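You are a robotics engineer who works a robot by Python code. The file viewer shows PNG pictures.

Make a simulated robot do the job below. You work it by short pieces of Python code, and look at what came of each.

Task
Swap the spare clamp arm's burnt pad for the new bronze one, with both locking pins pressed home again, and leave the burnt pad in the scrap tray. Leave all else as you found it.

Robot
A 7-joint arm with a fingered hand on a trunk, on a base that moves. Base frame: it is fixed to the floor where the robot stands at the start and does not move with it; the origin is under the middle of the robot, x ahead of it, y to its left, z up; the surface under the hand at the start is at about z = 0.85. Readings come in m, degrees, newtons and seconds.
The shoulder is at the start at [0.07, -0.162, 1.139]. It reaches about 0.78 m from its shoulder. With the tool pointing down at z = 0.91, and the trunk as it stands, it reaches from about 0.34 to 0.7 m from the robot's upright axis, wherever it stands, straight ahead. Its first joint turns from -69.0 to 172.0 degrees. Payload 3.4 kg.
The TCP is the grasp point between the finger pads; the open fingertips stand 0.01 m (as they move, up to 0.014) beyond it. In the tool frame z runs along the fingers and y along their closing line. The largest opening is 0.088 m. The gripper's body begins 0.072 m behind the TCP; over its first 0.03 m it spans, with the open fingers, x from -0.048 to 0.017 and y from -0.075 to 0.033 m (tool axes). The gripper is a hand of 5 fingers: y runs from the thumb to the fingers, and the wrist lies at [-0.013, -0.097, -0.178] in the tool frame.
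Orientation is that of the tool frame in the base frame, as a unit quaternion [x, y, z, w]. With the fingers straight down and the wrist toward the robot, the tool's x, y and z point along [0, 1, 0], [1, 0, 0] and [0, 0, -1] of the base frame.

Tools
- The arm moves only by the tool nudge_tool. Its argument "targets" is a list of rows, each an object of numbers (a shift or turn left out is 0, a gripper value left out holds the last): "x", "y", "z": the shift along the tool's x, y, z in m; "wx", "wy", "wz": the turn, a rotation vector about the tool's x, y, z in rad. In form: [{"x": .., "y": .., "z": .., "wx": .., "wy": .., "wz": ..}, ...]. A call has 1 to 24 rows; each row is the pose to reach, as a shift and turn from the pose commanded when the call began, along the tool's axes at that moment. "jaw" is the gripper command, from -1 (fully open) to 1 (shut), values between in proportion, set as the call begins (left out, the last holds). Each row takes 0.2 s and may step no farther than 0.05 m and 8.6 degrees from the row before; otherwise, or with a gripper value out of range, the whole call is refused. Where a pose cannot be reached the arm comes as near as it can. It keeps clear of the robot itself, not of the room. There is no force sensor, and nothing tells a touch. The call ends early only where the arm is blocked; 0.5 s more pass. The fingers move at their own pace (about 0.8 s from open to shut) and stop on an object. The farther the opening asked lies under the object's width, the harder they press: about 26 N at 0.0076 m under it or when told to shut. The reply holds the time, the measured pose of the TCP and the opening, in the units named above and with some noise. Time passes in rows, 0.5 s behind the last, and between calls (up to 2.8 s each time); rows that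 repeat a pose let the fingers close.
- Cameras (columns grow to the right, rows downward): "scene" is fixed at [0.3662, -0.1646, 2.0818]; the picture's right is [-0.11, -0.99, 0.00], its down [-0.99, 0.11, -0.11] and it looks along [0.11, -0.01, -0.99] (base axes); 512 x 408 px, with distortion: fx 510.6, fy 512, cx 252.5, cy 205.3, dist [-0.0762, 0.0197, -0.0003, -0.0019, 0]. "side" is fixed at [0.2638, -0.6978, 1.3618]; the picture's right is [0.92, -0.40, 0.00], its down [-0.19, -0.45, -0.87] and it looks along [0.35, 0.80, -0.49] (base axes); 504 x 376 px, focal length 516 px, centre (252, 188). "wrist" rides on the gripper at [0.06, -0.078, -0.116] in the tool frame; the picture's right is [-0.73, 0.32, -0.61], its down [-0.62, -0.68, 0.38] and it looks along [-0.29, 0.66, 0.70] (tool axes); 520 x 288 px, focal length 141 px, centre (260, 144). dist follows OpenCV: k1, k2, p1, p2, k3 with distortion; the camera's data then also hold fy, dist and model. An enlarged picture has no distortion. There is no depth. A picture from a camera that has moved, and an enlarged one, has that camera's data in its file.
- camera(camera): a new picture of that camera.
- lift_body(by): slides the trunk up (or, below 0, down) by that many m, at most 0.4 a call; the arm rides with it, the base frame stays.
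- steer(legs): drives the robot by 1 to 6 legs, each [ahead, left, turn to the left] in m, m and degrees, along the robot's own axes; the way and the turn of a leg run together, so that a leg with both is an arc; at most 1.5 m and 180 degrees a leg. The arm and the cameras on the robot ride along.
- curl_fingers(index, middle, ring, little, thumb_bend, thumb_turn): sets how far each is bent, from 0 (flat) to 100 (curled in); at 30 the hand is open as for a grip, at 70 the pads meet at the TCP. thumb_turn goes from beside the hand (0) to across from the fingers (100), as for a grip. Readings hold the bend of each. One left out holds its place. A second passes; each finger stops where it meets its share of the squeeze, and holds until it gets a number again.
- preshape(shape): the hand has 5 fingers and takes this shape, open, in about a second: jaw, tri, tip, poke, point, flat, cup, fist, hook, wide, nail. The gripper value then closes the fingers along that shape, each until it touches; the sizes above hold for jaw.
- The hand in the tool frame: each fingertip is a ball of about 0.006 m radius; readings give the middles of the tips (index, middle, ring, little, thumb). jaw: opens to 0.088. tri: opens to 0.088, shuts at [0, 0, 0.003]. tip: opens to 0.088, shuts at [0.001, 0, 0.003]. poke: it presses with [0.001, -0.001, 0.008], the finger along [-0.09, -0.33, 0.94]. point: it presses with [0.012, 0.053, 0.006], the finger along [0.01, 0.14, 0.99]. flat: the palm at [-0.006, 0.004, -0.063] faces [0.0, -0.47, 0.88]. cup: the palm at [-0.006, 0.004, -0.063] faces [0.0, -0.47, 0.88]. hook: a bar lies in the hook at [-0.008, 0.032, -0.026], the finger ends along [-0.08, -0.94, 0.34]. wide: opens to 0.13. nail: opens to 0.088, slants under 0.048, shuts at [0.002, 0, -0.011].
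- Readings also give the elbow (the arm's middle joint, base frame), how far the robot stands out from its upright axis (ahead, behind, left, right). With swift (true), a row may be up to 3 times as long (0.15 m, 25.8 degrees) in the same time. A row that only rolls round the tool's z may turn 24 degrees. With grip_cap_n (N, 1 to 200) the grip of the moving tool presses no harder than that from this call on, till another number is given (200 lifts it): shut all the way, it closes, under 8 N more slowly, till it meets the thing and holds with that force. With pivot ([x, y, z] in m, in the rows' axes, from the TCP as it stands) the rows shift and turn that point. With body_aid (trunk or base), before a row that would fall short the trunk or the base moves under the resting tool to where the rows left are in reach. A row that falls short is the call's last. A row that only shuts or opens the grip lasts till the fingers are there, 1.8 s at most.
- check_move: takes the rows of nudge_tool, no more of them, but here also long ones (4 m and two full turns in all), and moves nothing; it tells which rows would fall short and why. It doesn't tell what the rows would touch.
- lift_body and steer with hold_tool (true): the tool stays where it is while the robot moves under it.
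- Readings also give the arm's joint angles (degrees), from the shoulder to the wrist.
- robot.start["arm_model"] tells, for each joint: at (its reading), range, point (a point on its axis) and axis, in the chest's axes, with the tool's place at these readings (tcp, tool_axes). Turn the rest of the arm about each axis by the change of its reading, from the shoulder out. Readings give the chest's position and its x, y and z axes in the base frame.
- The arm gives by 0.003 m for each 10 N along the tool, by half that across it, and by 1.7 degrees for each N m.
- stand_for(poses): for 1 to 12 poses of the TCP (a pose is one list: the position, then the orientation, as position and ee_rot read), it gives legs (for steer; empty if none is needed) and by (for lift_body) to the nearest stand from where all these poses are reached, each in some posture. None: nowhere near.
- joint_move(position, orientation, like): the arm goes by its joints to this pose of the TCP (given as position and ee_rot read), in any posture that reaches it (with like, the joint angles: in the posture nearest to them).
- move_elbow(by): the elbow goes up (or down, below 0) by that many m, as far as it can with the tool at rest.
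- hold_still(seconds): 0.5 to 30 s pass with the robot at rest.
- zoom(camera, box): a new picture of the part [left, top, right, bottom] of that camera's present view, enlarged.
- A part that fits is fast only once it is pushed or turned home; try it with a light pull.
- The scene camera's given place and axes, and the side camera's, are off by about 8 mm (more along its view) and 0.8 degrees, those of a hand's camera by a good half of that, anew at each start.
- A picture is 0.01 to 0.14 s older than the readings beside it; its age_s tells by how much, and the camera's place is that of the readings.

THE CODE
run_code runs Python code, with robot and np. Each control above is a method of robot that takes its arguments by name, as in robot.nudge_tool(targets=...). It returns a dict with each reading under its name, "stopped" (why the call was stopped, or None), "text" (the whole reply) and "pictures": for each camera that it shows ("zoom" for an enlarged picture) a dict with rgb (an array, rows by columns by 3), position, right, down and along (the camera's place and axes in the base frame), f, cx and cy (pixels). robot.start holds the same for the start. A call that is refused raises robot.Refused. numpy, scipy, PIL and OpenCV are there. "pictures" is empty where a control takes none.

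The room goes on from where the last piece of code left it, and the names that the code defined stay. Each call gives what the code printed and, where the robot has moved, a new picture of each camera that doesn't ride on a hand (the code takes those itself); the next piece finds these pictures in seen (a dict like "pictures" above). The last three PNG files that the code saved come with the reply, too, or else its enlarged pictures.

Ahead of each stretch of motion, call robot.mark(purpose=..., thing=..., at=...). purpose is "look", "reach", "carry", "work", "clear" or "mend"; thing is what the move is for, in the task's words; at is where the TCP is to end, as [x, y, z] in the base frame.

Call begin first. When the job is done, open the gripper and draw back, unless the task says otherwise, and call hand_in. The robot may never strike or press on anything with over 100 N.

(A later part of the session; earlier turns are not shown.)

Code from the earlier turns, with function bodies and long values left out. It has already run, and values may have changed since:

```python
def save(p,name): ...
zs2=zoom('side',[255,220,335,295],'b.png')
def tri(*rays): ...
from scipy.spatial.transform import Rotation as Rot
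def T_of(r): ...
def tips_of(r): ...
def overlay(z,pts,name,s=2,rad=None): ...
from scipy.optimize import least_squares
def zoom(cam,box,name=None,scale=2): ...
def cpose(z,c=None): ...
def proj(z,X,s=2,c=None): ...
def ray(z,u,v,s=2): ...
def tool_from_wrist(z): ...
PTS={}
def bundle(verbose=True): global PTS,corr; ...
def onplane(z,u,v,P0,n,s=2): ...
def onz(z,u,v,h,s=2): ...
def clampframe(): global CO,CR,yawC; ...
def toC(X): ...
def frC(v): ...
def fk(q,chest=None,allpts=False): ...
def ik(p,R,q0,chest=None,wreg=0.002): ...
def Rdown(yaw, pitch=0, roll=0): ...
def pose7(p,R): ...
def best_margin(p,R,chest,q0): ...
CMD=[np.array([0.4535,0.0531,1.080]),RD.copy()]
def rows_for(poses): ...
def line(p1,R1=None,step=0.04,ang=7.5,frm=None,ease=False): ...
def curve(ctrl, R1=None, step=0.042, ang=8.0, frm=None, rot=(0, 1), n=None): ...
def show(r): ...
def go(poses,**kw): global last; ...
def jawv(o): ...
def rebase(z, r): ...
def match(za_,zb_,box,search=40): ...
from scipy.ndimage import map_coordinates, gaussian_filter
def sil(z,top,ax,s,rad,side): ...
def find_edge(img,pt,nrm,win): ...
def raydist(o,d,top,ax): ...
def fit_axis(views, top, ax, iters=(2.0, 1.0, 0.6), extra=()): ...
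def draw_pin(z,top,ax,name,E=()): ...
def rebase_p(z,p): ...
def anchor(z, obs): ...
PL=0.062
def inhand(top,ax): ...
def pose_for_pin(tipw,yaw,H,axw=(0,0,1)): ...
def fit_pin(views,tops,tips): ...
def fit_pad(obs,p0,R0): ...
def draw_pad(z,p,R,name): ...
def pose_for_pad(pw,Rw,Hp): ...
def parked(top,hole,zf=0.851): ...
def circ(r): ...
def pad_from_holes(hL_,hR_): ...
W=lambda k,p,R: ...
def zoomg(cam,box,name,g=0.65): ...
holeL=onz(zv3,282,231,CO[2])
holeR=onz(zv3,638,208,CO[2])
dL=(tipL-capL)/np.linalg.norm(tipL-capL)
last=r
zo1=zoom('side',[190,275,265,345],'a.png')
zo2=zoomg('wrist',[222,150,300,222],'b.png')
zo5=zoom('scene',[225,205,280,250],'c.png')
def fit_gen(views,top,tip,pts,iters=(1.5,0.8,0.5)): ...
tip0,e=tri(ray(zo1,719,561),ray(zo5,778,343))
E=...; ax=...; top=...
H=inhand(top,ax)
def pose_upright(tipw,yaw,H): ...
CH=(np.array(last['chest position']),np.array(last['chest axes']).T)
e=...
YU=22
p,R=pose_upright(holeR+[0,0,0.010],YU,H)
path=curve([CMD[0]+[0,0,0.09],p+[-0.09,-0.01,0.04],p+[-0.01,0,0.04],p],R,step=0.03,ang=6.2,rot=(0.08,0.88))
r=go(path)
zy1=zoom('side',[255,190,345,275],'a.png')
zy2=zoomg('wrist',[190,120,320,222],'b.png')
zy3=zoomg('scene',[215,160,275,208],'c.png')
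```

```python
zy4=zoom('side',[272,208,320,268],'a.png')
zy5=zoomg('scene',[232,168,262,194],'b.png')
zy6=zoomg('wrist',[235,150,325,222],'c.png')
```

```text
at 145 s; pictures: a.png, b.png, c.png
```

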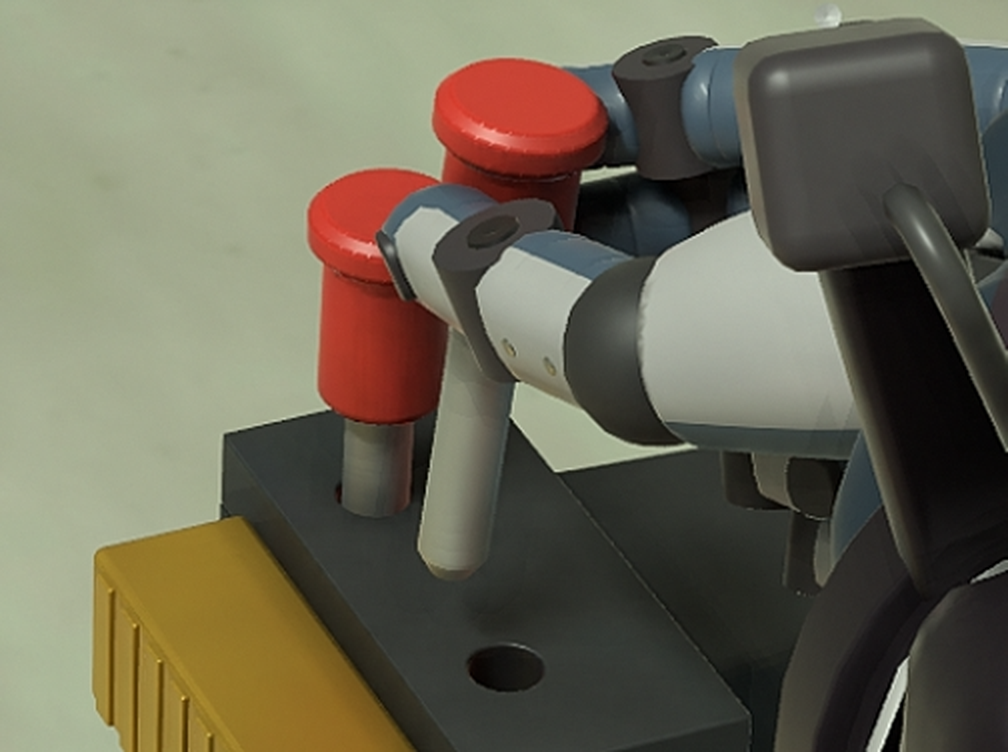

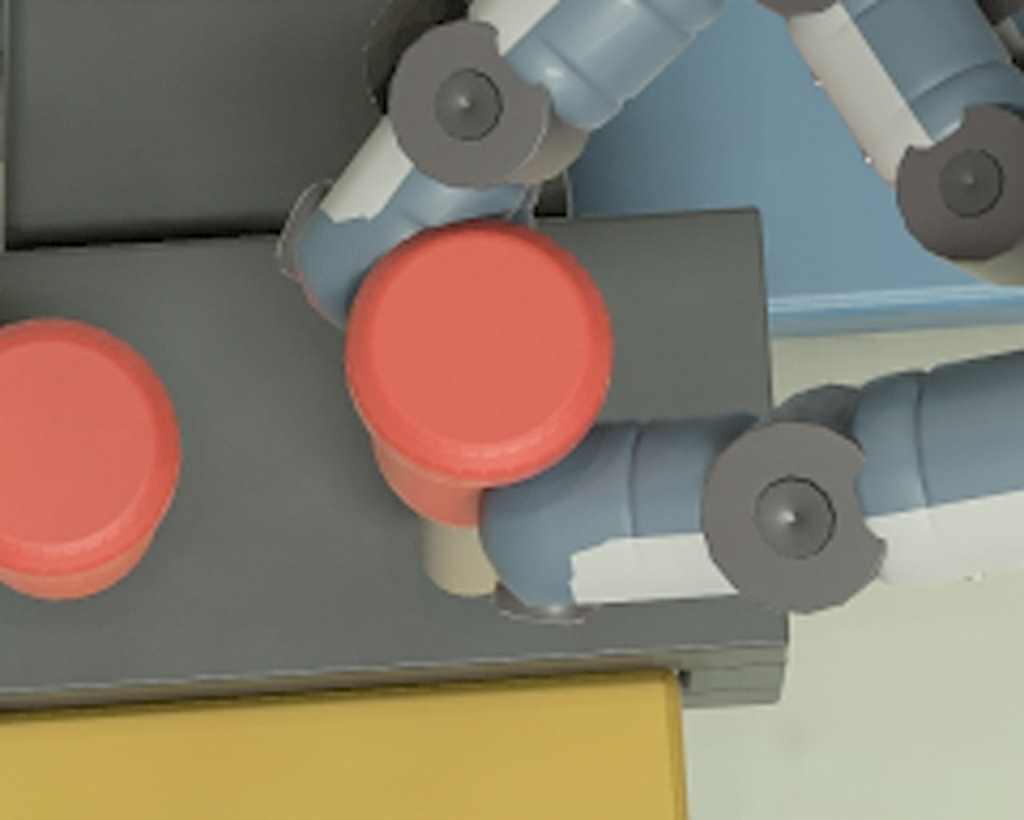

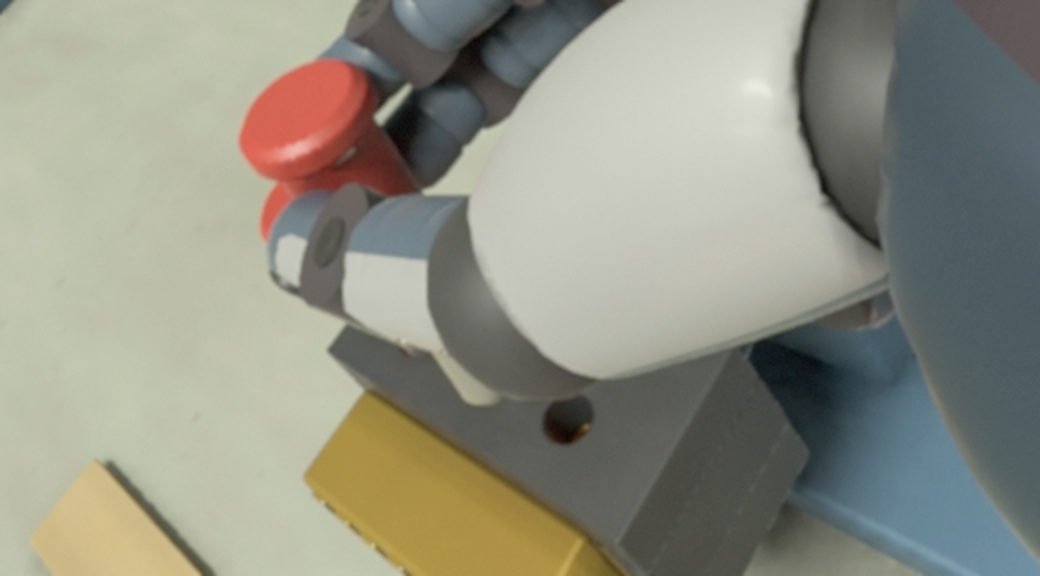

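```python
top0,e=tri(ray(zy5,480,340),ray(zy4,521,95)); print(top0,e)
tip0,e=tri(ray(zy5,475,550),ray(zy4,452,569)); print(tip0,e)
top,ax,E=fit_gen([(zy4,[(.040,.056,.004,(-1,1))])],top0,tip0,[(zy5,480,340,0,.15),(zy4,521,95,0,.2),(zy5,475,543,PL-.0035,.2),(zy4,452,569,PL,.25)])
draw_pin(zy4,top,ax,'c.png',E)
print('tip-hole',(top-ax*PL-holeR)*1000,'tilt',np.degrees(ax[:2]))
H=inhand(top,ax); print(H)
p,R=pose_upright(holeR+[0,0,0.003],YU,H); print(p,Rot.from_matrix(R@CMD[1].T).as_rotvec(degrees=True))
c=robot.check_move(targets=rows_for([(p,R),(p-[0,0,.024],R)])); print(c['text']); assert 'every row' in c['text']
mid_=line(p+[0,0,0.003],R,step=0.005,ang=3)
r=go(mid_+[(p,R)]); print(r['fingertips'],r['bend'])
zy4=zoom('side',[272,208,320,268],'a.png')
zy5=zoomg('scene',[232,168,262,194],'b.png')
zy6=zoom('wrist',[235,150,325,222])
for s in (0,PL-.0035,PL): print(proj(zy4,holeR+[0,0,.003+PL-s]),proj(zy5,holeR+[0,0,.003+PL-s]))
```

```text
[ 0.546  -0.1837  0.9952] [0.00023385753422360656, 0.00023385753422375125]
[ 0.5405 -0.1829  0.9336] [4.2887213734721366e-05, 4.288721373465572e-05]
top [ 0.5461 -0.1838  0.9953] tip [ 0.5401 -0.1828  0.9336] pt res [-0.3  1.2  1.4 -0.4 -0.2  0.2 -1.1  0.  -0. ]
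tip-hole [-4.9497  5.7226 11.131 ] tilt [ 5.481  -0.8803]
(array([-0.0443, -0.0042,  0.0215]), array([ 0.9405,  0.091 , -0.3273]))
[ 0.547  -0.1939  0.9746] [-0.8697 -5.4915  0.2508]
every row is in reach
fingertips at the last pose, as now bent (base frame): [[0.555, -0.184, 0.955], [0.558, -0.189, 0.942], [0.56, -0.243, 0.947], [0.563, -0.25, 0.939], [0.536, -0.196, 0.95]]
t 146.0 stop None pos [ 0.5461 -0.195   0.9777] err mm [-0.9 -1.1  3.1] rot err [-0.03  0.2  -0.09] open 0.0078 q [63.9, 54.5, -66.2, 65.0, 154.4, -64.5, -15.0] chest z 1.1204
[[0.0036, 0.0132, 0.005], [-0.0103, 0.0126, 0.004], [-0.0205, -0.0062, -0.0467], [-0.0303, -0.0068, -0.0509], [-0.0016, -0.0099, 0.0019]] [61.0, 64.0, 95.0, 96.0, 67.0, 100.0]
[532.8708 179.6019] [547.4469 367.5477]
[510.6516 620.4258] [544.1613 491.7339]
[509.3769 645.714 ] [543.9751 498.7711]
at 146 s; pictures: scene, side, c.png, a.png, b.png
```

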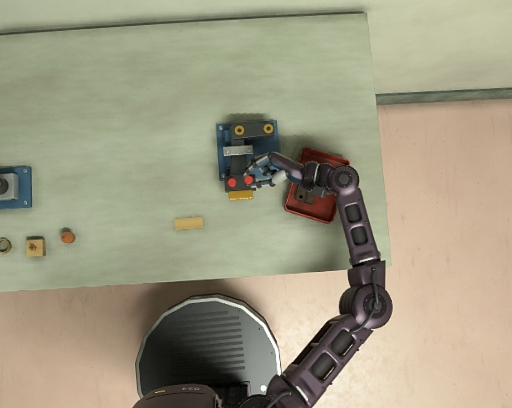

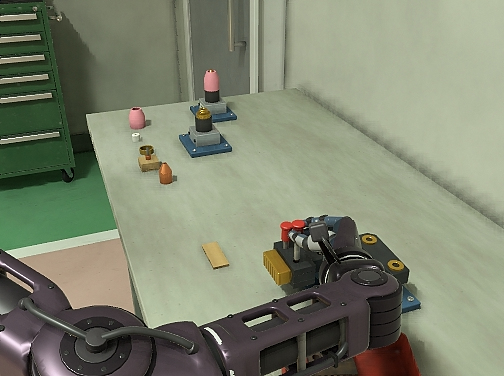

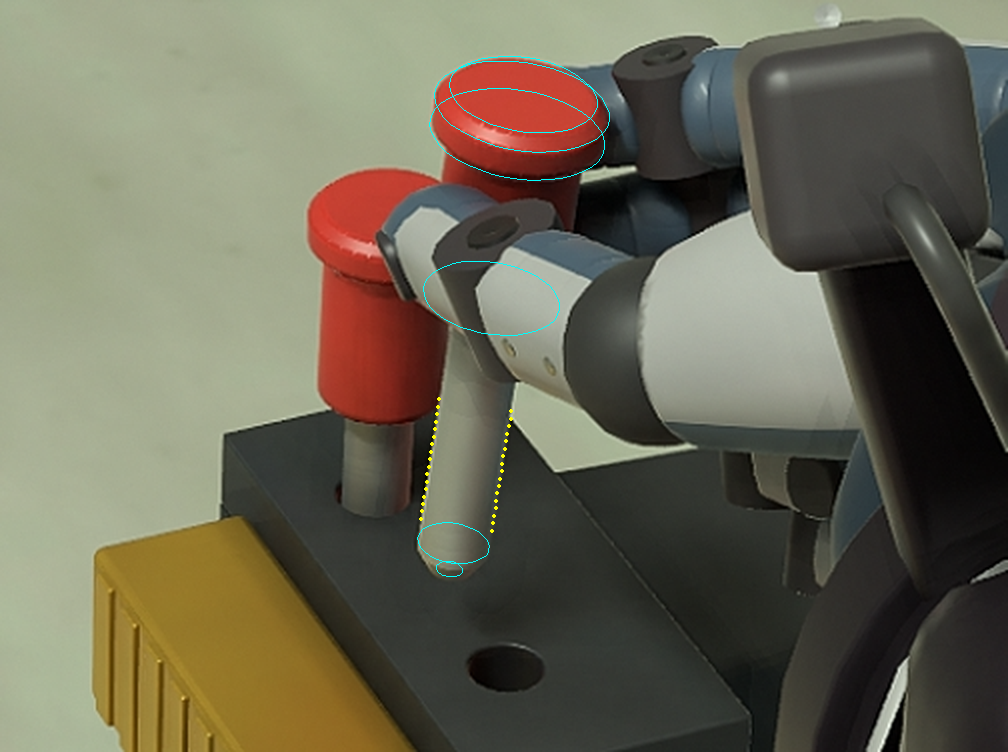

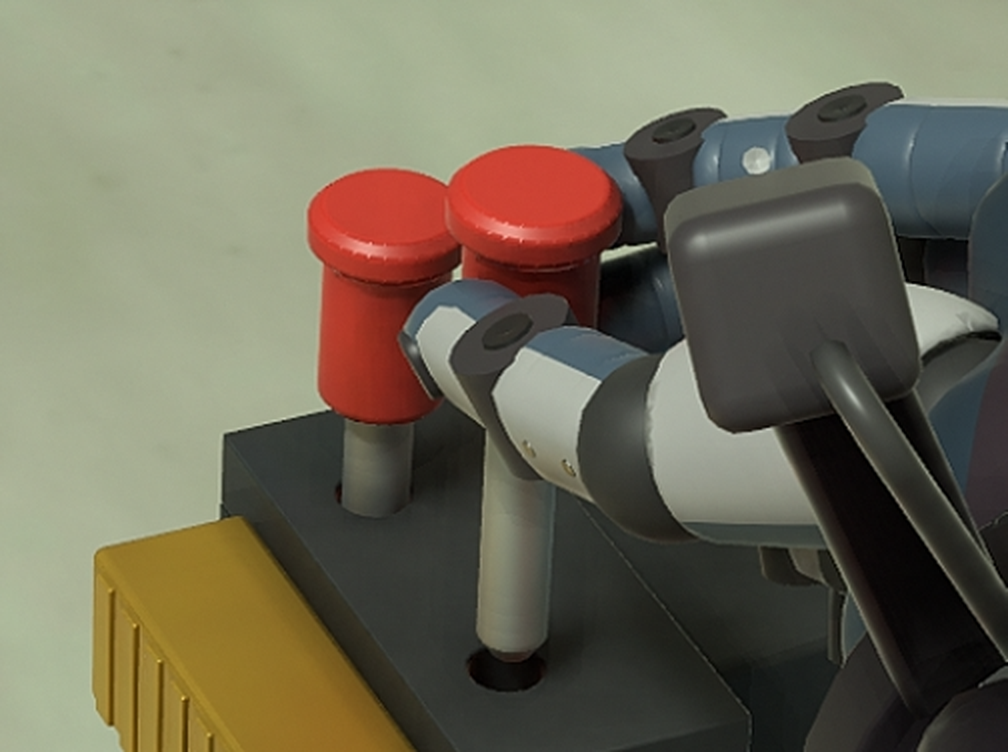

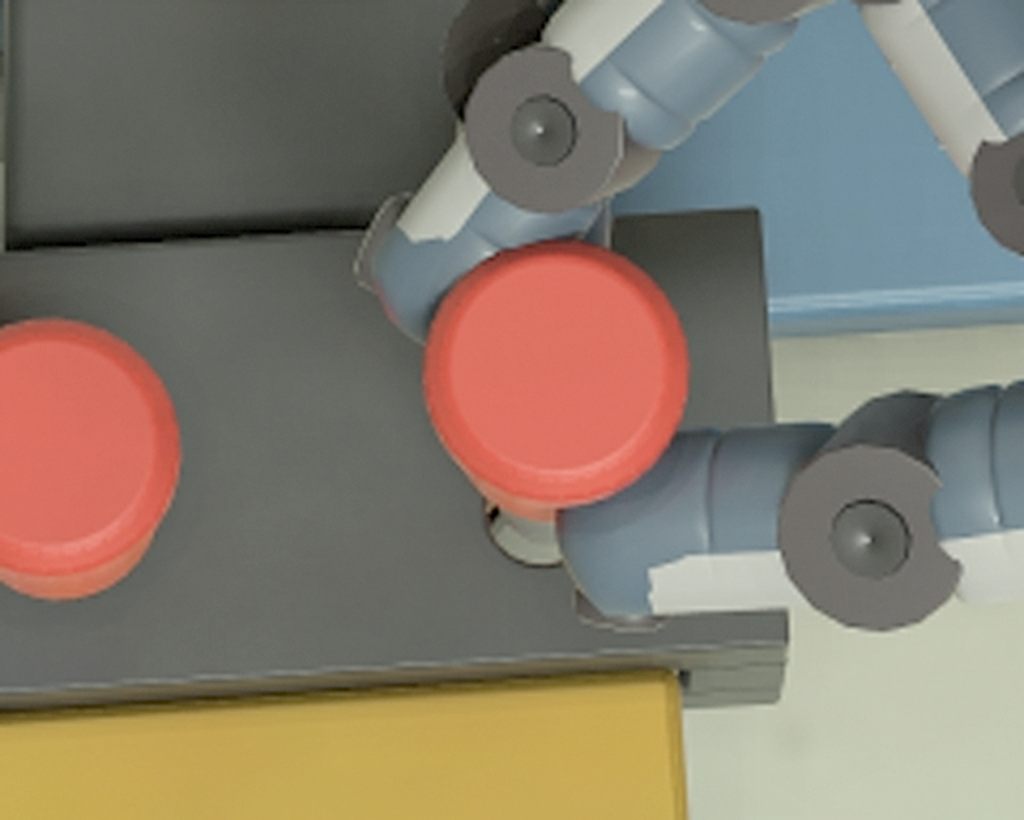

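```python
b=CMD[0]+[0,0.0006,0]; Rr=CMD[1].copy()
robot.mark(purpose='work',thing='right locking pin',at=[float(v) for v in b-[0,0,0.022]])
r=go([(b-[0,0,d],Rr) for d in (0.001,0.004,0.008,0.013,0.018,0.022)]); print(r['fingertips'],r['bend'])
zy4=zoom('side',[272,208,320,268],'a.png')
zy5=zoomg('scene',[225,165,270,201],'b.png')
print(proj(zy4,holeR+[0,0,PL-.019]),proj(zy5,holeR+[0,0,PL-.019]))
```

```text
t 147.6 stop None pos [ 0.546  -0.1939  0.9555] err mm [-1.  -0.6  2.9] rot err [ 0.08  0.02 -0.24] open 0.0077 q [58.9, 52.3, -59.9, 62.8, 150.4, -66.0, -15.5] chest z 1.1182
[[0.0036, 0.0132, 0.005], [-0.0103, 0.0126, 0.004], [-0.0205, -0.0062, -0.0467], [-0.0303, -0.0068, -0.0509], [0.0001, -0.0092, 0.0026]] [61.0, 64.0, 95.0, 96.0, 67.0, 100.0]
[524.3068 349.5097] [526.9608 369.0466]
at 148 s; pictures: scene, side, a.png, b.png
```

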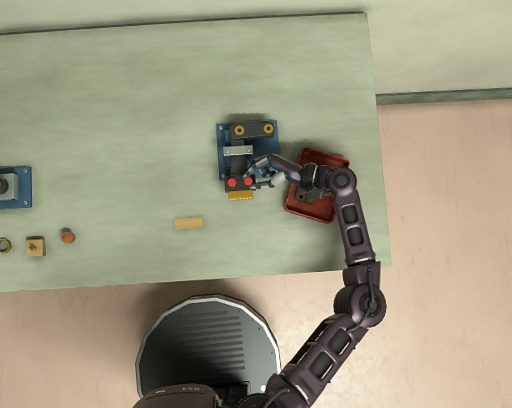

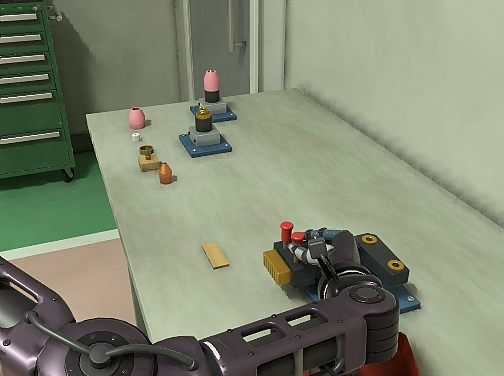

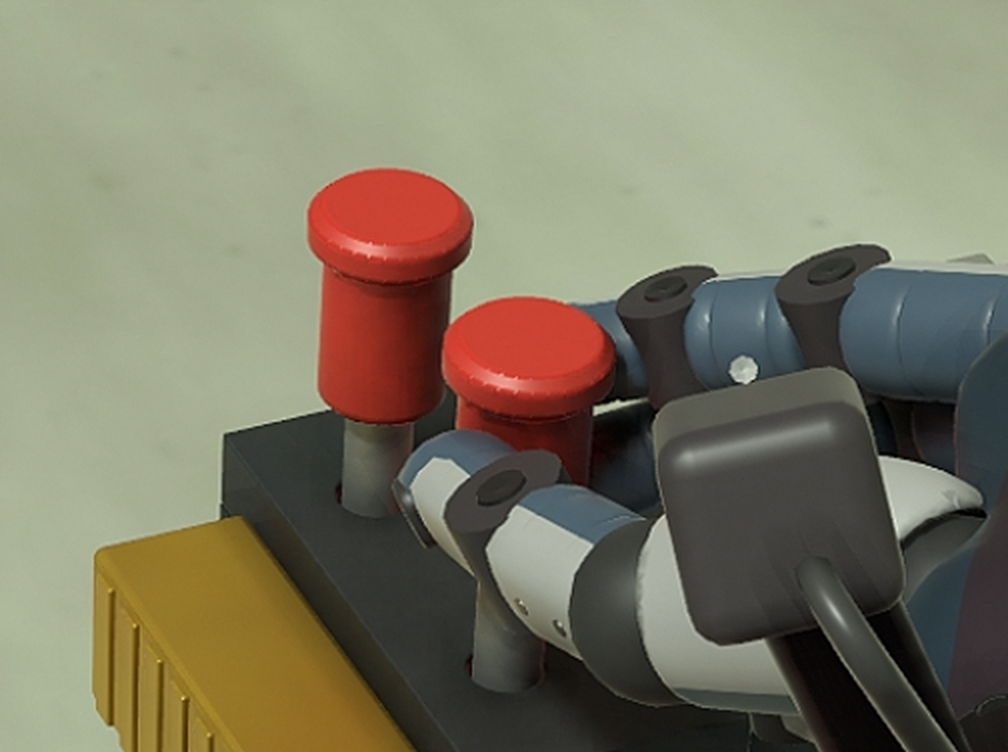

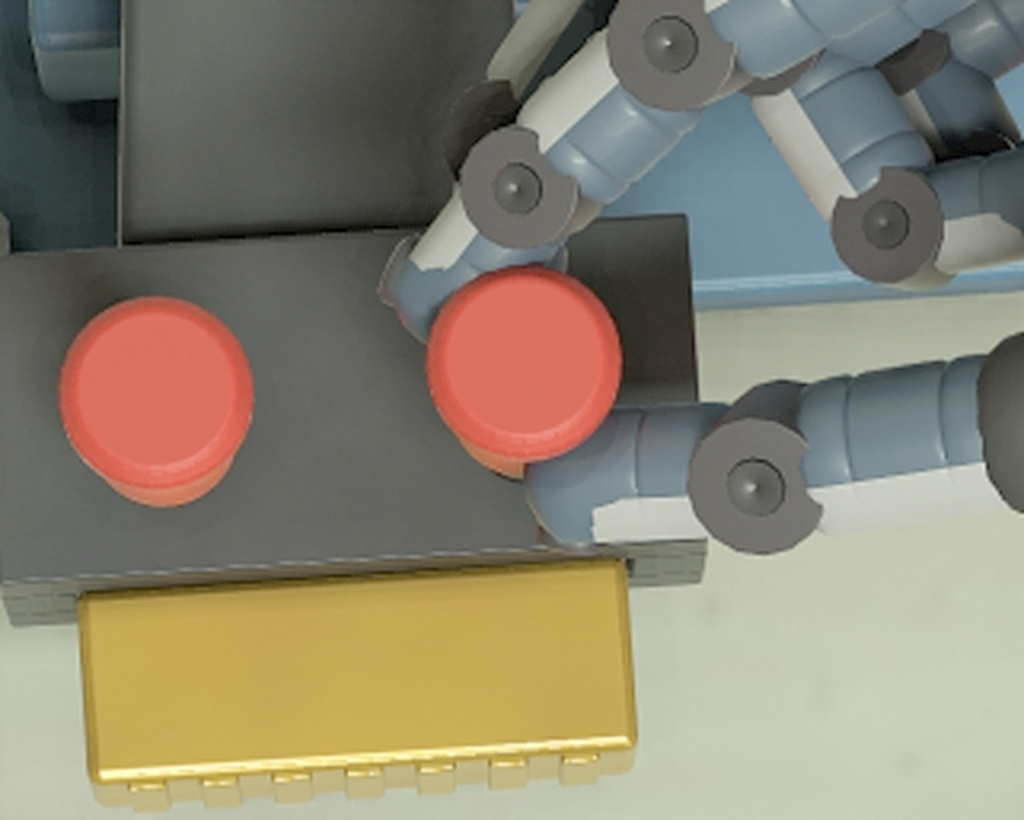

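```python
fd=np.array([-0.09,-0.33,0.94]); fd/=np.linalg.norm(fd); fp=np.array([0.001,-0.001,0.008])
Rq=Rdown(0); a=Rq@fd; v=np.cross(a,[0,0,-1]); Rq=Rot.from_rotvec(v/np.linalg.norm(v)*np.arccos(-a[2])*0.85).as_matrix()@Rq
print(Rq@fd,Rq[:,2])
def press_pose(hole,ztip): return np.array([hole[0]+0.0006,hole[1]+0.0003,ztip-0.002])-Rq@fp
hov=press_pose(holeR,0.984)
b=CMD[0].copy(); back=b-Rr[:,2]*0.022+[0,0,0.008]
path=curve([back+[0.003,-0.012,0.05],hov+[0,-0.01,0.035],hov],Rq,step=0.025,ang=7,rot=(0.03,0.95),frm=(back,Rr))
print(len(path),[q.round(3) for q,_ in path])
c=robot.check_move(targets=rows_for([(back,Rr)]+path+[(press_pose(holeR,0.938),Rq),(hov,Rq),(press_pose(holeL,0.984),Rq),(press_pose(holeL,0.938),Rq)])); print(c['text']); assert 'every row' in c['text']
robot.mark(purpose='clear',thing='right locking pin',at=[float(v) for v in back])
r=go([(b,Rr),(b,Rr)]+line(back,step=0.013),jaw=jawv(0.036))
robot.mark(purpose='reach',thing='right locking pin',at=[float(v) for v in press_pose(holeR,0.965)])
r=go(path)
r=robot.preshape(shape='poke'); last=r; show(r); print(r['fingertips'],r['bend'])
zz1=zoom('side',[245,170,345,280]); overlay(zz1,list(tips_of(r))+[holeR+[0,0,0.041],holeL+[0,0,0.041]],'a.png',2,0.006)
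zz2=zoom('wrist',[190,120,320,222]); overlay(zz2,list(tips_of(r))+[holeR+[0,0,0.041],holeL+[0,0,0.041]],'b.png',2,0.006)
```

```text
[-0.0505 -0.0138 -0.9986] [ 0.282   0.0769 -0.9563]
16 [array([ 0.554, -0.213,  0.97 ]), array([ 0.555, -0.214,  0.973]), array([ 0.555, -0.215,  0.977]), array([ 0.555, -0.215,  0.982]), array([ 0.555, -0.216,  0.988]), array([ 0.554, -0.216,  0.994]), array([ 0.554, -0.215,  1.   ]), array([ 0.552, -0.213,  1.006]), array([ 0.55 , -0.209,  1.011]), array([ 0.548, -0.204,  1.011]), array([ 0.546, -0.199,  1.008]), array([ 0.545, -0.196,  1.003]), array([ 0.545, -0.193,  0.999]), array([ 0.545, -0.192,  0.995]), array([ 0.544, -0.191,  0.992]), array([ 0.544, -0.19 ,  0.99 ])]
every row is in reach
fingertips at the last pose, as now bent (base frame): [[0.558, -0.15, 0.945], [0.557, -0.164, 0.944], [0.526, -0.179, 0.986], [0.523, -0.189, 0.99], [0.536, -0.154, 0.941]]
t 149.8 stop None pos [ 0.553  -0.2138  0.969 ] err mm [-1.3 -1.   1.2] rot err [ 0.05  0.15 -0.14] open 0.0358 q [61.7, 51.4, -59.4, 57.0, 149.7, -71.1, -15.0] chest z 1.1181
t 153.4 stop None pos [ 0.542  -0.19    0.9928] err mm [-2.4 -0.2  2.9] rot err [ 0.23 -0.19  0.11] open 0.0358 q [83.8, 61.9, -79.1, 120.8, 44.5, -66.3, 67.8] chest z 1.1181
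t 155.0 stop None pos [ 0.542 -0.19   0.993] err mm [-2.4 -0.2  3.1] rot err [ 0.23 -0.19  0.11] open 0.0 q [83.8, 61.9, -79.1, 120.8, 44.5, -66.3, 67.8] chest z 1.1181
[[0.0022, 0.0003, 0.0019], [-0.0069, -0.0036, -0.0371], [-0.0213, -0.0057, -0.0437], [-0.0324, -0.0085, -0.0469], [0.0118, 0.001, -0.0316]] [71.0, 91.0, 93.0, 93.0, 100.0, 88.0]
at 155 s; pictures: scene, side, a.png, b.png
```

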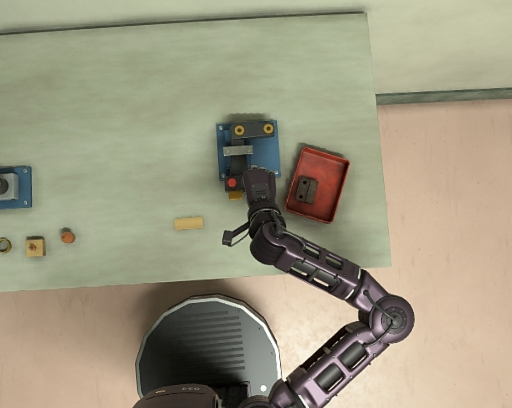

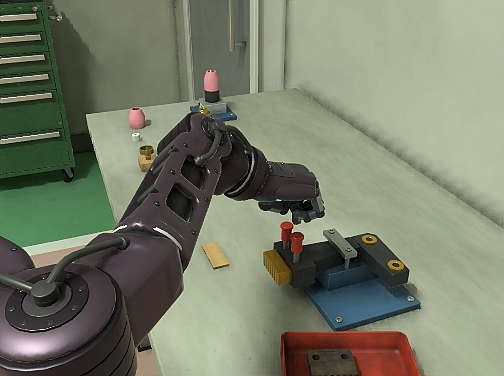

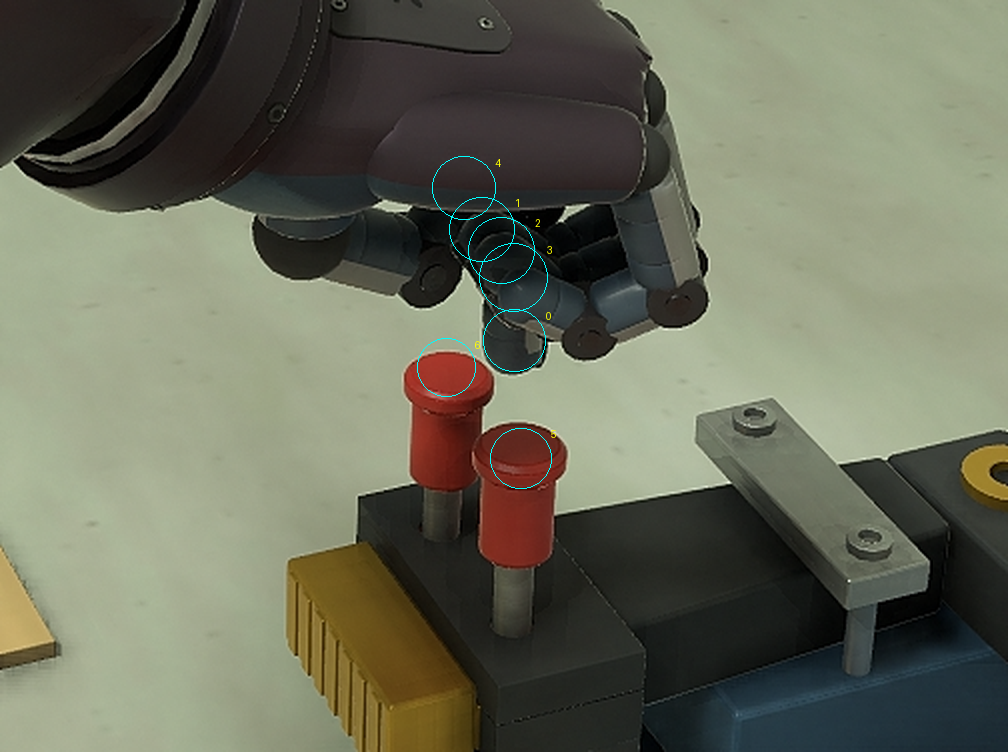

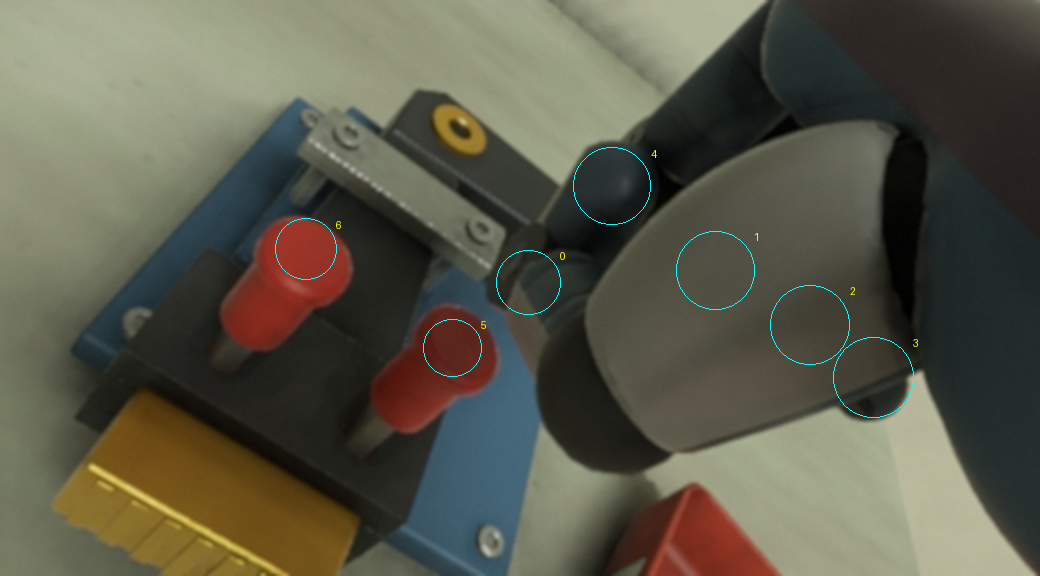

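```python
tipw=tips_of(last)[0]; print(tipw, (holeR-tipw)*1000)
dxy=np.array([holeR[0]-tipw[0],holeR[1]-tipw[1],0])*0.85
b=CMD[0]+dxy; offz=CMD[0][2]-tipw[2]
def at(zball,base=None): 
    q=(b if base is None else base).copy(); q[2]=zball+offz; return (q,Rq)
robot.mark(purpose='work',thing='right locking pin',at=[float(v) for v in at(0.9466)[0]])
r=go([at(z) for z in (0.982,0.974,0.969,0.964,0.959,0.954,0.950,0.9466)]); print(r['fingertips'][0],r['bend'],tips_of(r)[0])
zz1=zoom('side',[262,215,332,285],'a.png')
zz2=zoom('wrist',[200,140,310,215],'b.png')
print(proj(zz1,PTS['pinR']),proj(zz1,holeR))
```

```text
[ 0.5428 -0.1877  0.9914] [  2.2897  -0.8689 -68.9856]
t 157.0 stop None pos [ 0.5446 -0.1906  0.9566] err mm [-1.8 -0.  11.6] rot err [ 0.29 -0.94  0.25] open 0.0 q [80.2, 62.3, -82.7, 120.4, 37.4, -61.8, 71.6] chest z 1.1166
[0.0018, 0.0011, 0.0031] [70.0, 93.0, 95.0, 96.0, 100.0, 100.0] [ 0.5465 -0.1886  0.9541]
[502.7131 333.8279] [496.836  496.7008]
at 157 s; pictures: scene, side, a.png, b.png
```

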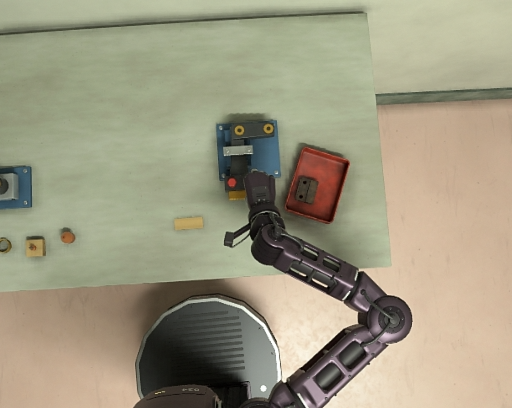

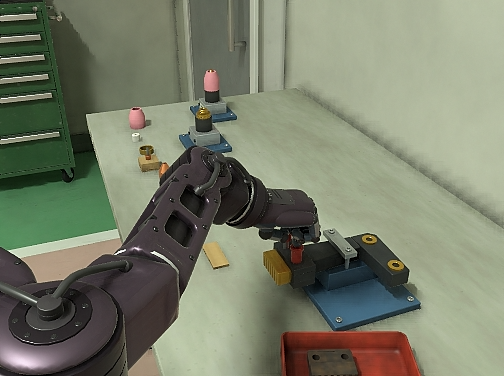

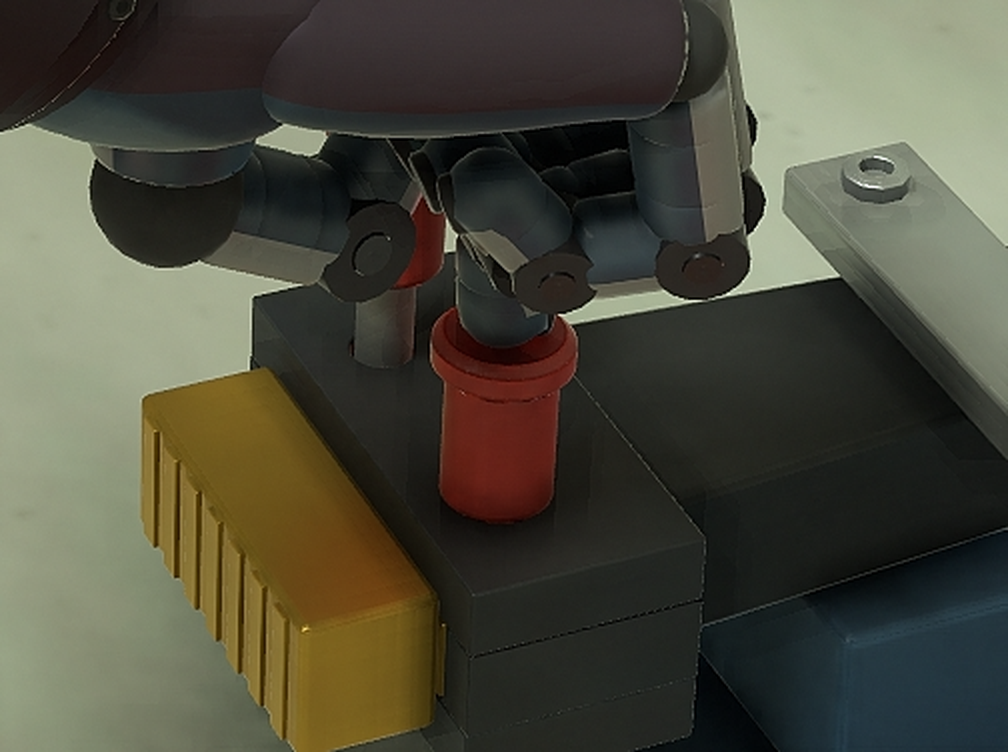

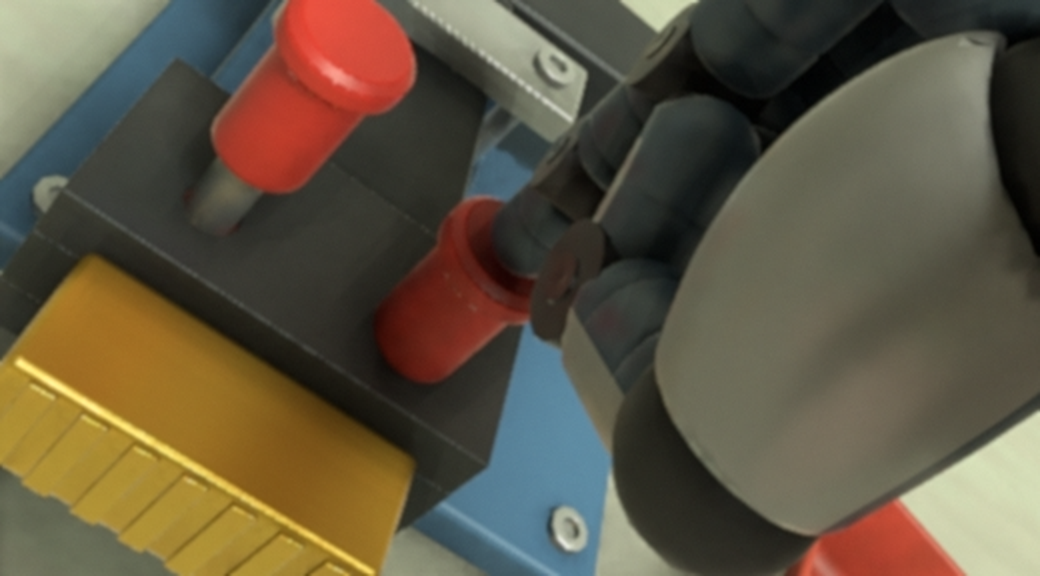

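```python
import inspect
print(CMD)
print(b, holeL, holeR)
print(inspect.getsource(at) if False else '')
for z in (0.98,0.9466):
    print(at(z)[0], at(z,b+(holeL-holeR)*np.array([1,1,0]))[0])
print(PTS.keys())
print(PTS['pinL'],PTS['pinR'])
print(last['text'])
z=zoom('side',[262,215,332,285],'s_now')
```

```text
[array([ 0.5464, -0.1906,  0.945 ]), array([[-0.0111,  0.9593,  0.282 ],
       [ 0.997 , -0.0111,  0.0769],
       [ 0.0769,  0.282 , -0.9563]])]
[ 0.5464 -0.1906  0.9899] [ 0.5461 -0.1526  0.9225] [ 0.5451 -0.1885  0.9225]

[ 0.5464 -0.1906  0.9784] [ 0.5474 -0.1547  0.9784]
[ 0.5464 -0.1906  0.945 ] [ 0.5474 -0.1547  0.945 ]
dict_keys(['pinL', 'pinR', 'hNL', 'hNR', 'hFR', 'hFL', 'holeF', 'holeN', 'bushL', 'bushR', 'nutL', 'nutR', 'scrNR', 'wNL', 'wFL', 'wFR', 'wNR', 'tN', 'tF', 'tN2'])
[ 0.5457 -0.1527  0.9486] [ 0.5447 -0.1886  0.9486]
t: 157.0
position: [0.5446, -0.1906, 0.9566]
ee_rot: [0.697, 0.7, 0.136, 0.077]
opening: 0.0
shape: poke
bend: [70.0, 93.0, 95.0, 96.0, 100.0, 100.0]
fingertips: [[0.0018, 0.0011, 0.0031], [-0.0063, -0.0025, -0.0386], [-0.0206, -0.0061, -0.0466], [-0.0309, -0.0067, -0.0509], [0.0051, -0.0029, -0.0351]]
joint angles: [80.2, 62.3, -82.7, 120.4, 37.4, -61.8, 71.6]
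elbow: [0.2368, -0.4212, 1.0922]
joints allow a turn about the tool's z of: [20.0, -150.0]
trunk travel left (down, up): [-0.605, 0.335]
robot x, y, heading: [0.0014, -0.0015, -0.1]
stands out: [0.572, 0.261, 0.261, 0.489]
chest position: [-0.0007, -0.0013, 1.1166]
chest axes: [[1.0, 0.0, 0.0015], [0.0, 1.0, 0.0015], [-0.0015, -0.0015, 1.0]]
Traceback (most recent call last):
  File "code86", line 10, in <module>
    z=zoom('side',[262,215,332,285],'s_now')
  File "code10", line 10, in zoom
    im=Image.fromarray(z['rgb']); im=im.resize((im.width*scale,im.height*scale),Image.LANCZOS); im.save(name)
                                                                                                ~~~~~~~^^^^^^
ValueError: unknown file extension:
at 157 s; pictures: 332_zoom.png
```

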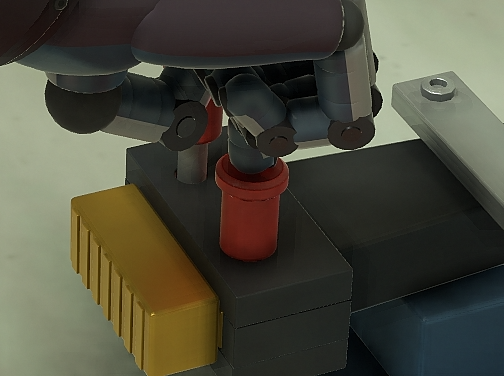

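```python
bL=b+(holeL-holeR)*np.array([1,1,0])+np.array([-0.0008,0,0])
robot.mark(purpose='work',thing='left locking pin',at=[float(v) for v in at(0.9466,bL)[0]])
def mix(f): return b*(1-f)+bL*f
poses=[at(0.958),at(0.972,mix(0.03)),at(0.980,mix(0.25)),at(0.982,mix(0.6)),at(0.980,mix(0.9)),at(0.975,bL)]
r=go(poses)
print(last['text'])
z=zoom('side',[262,205,332,275],'s_now.png')
```

```text
t 158.7 stop None pos [ 0.5455 -0.1565  0.9746] err mm [-1.1 -1.8  1.2] rot err [ 0.22 -0.04  0.19] open 0.0 q [82.7, 56.1, -80.8, 121.1, 39.6, -69.6, 73.3] chest z 1.1171
t: 158.7
position: [0.5455, -0.1565, 0.9746]
ee_rot: [0.698, 0.7, 0.13, 0.072]
opening: 0.0
shape: poke
bend: [72.0, 93.0, 95.0, 96.0, 100.0, 100.0]
fingertips: [[0.0023, -0.0011, 0.0014], [-0.0063, -0.0025, -0.0386], [-0.0206, -0.0061, -0.0466], [-0.0309, -0.0067, -0.0509], [0.0051, -0.0029, -0.0351]]
joint angles: [82.7, 56.1, -80.8, 121.1, 39.6, -69.6, 73.3]
elbow: [0.2631, -0.4035, 1.0953]
joints allow a turn about the tool's z of: [120.0, -150.0]
trunk travel left (down, up): [-0.605, 0.335]
robot x, y, heading: [0.0014, -0.0015, -0.1]
stands out: [0.575, 0.261, 0.261, 0.469]
chest position: [0.0014, -0.002, 1.1171]
chest axes: [[1.0, 0.0, -0.0007], [0.0, 1.0, 0.0019], [0.0007, -0.0019, 1.0]]
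at 159 s; pictures: scene, side, s_now.png
```

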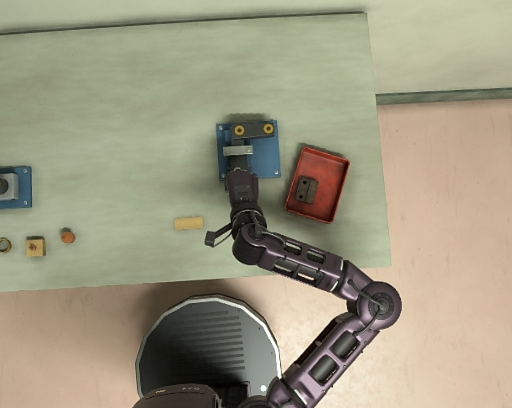

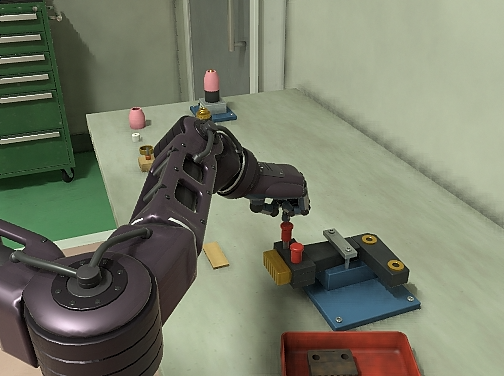

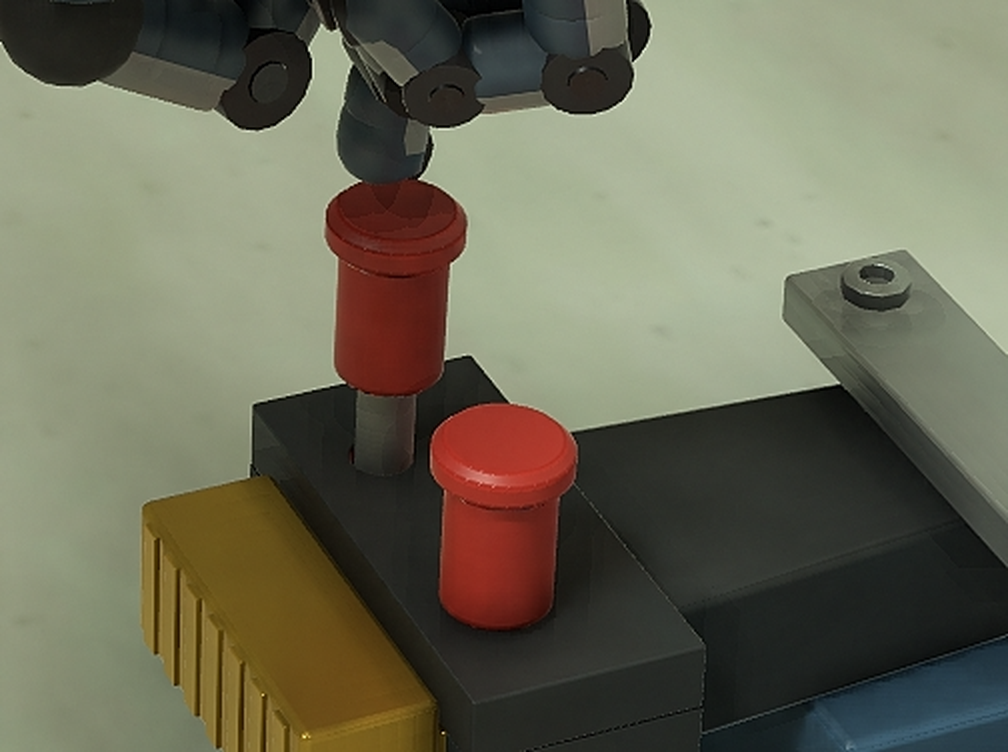

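```python
bL2=bL+np.array([0.0010,0.0010,0])
robot.mark(purpose='work',thing='left locking pin',at=[float(v) for v in at(0.9466,bL2)[0]])
r=go([at(z,bL2) for z in (0.970,0.965,0.960,0.955,0.950,0.9466)])
print(last['text'])
z=zoom('side',[262,205,332,275],'s_now.png')
for k in ('pinL','pinR'): print(k,np.array(proj(z,PTS[k]))*2)
```

```text
t 160.4 stop None pos [ 0.5453 -0.1536  0.9557] err mm [-2.3  0.1 10.7] rot err [ 0.45 -0.94  0.27] open 0.0 q [79.3, 56.0, -81.4, 121.0, 35.1, -67.9, 75.1] chest z 1.118
t: 160.4
position: [0.5453, -0.1536, 0.9557]
ee_rot: [0.697, 0.7, 0.137, 0.076]
opening: 0.0
shape: poke
bend: [70.0, 93.0, 95.0, 96.0, 100.0, 100.0]
fingertips: [[0.0021, 0.0003, 0.0028], [-0.0063, -0.0025, -0.0386], [-0.0206, -0.0061, -0.0466], [-0.0309, -0.0067, -0.0509], [0.0051, -0.0029, -0.0351]]
joint angles: [79.3, 56.0, -81.4, 121.0, 35.1, -67.9, 75.1]
elbow: [0.2599, -0.4024, 1.0826]
joints allow a turn about the tool's z of: [120.0, -160.0]
trunk travel left (down, up): [-0.605, 0.335]
robot x, y, heading: [0.0014, -0.0015, -0.1]
stands out: [0.574, 0.261, 0.261, 0.468]
chest position: [-0.0023, -0.0027, 1.118]
chest axes: [[1.0, -0.0001, 0.0014], [0.0001, 1.0, 0.0015], [-0.0014, -0.0015, 1.0]]
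pinL [772.8707 593.6018]
pinR [1005.4262  882.4557]
at 160 s; pictures: scene, side, s_now.png
```

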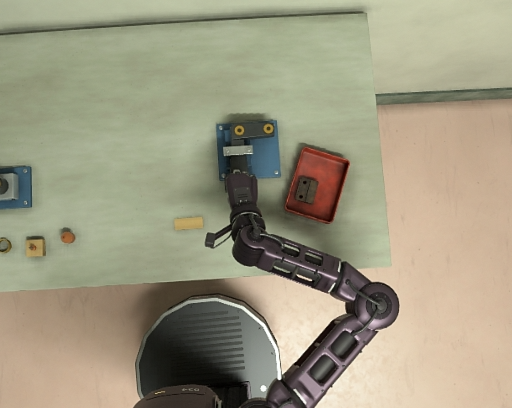

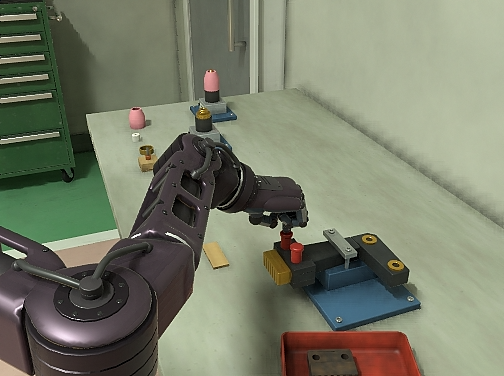

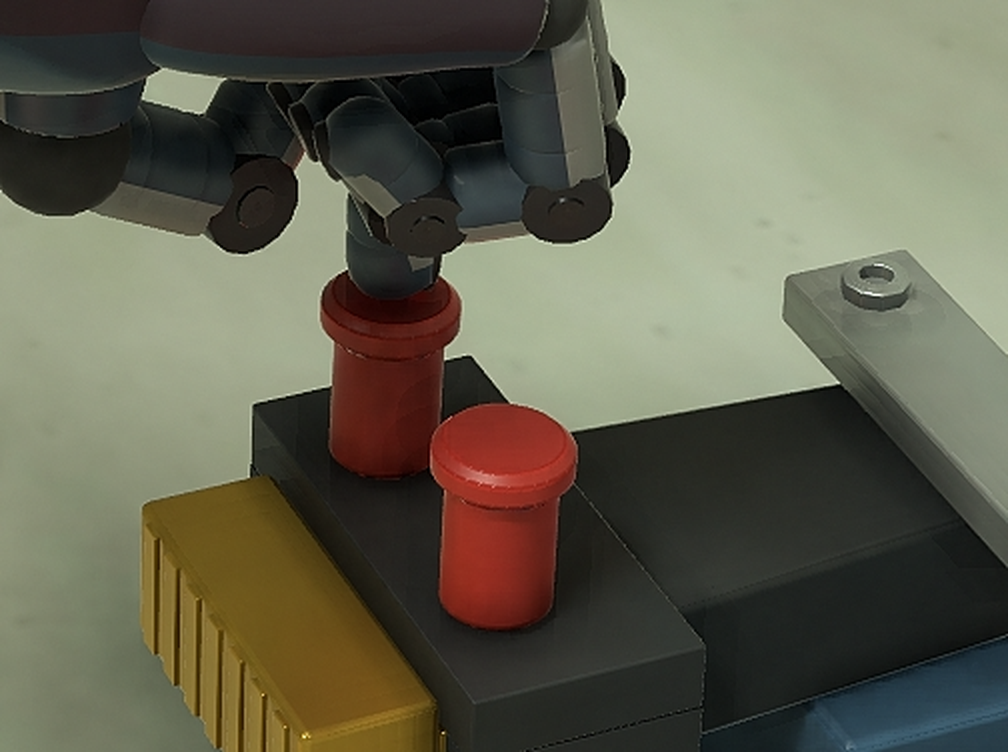

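```python
from PIL import Image
zn=zoom('side',[255,220,335,295],'s_now.png')
a=Image.fromarray(zs2['rgb']); c=Image.fromarray(zn['rgb'])
print(a.size,c.size)
def crop(i): return i.crop((150,20,330,260)).resize((720,960),Image.LANCZOS)
W=Image.new('RGB',(1440,960)); W.paste(crop(a),(0,0)); W.paste(crop(c),(720,0)); W.save('cmp.png')
```

```text
(504, 376) (504, 376)
at 160 s; pictures: s_now.png, cmp.png
```

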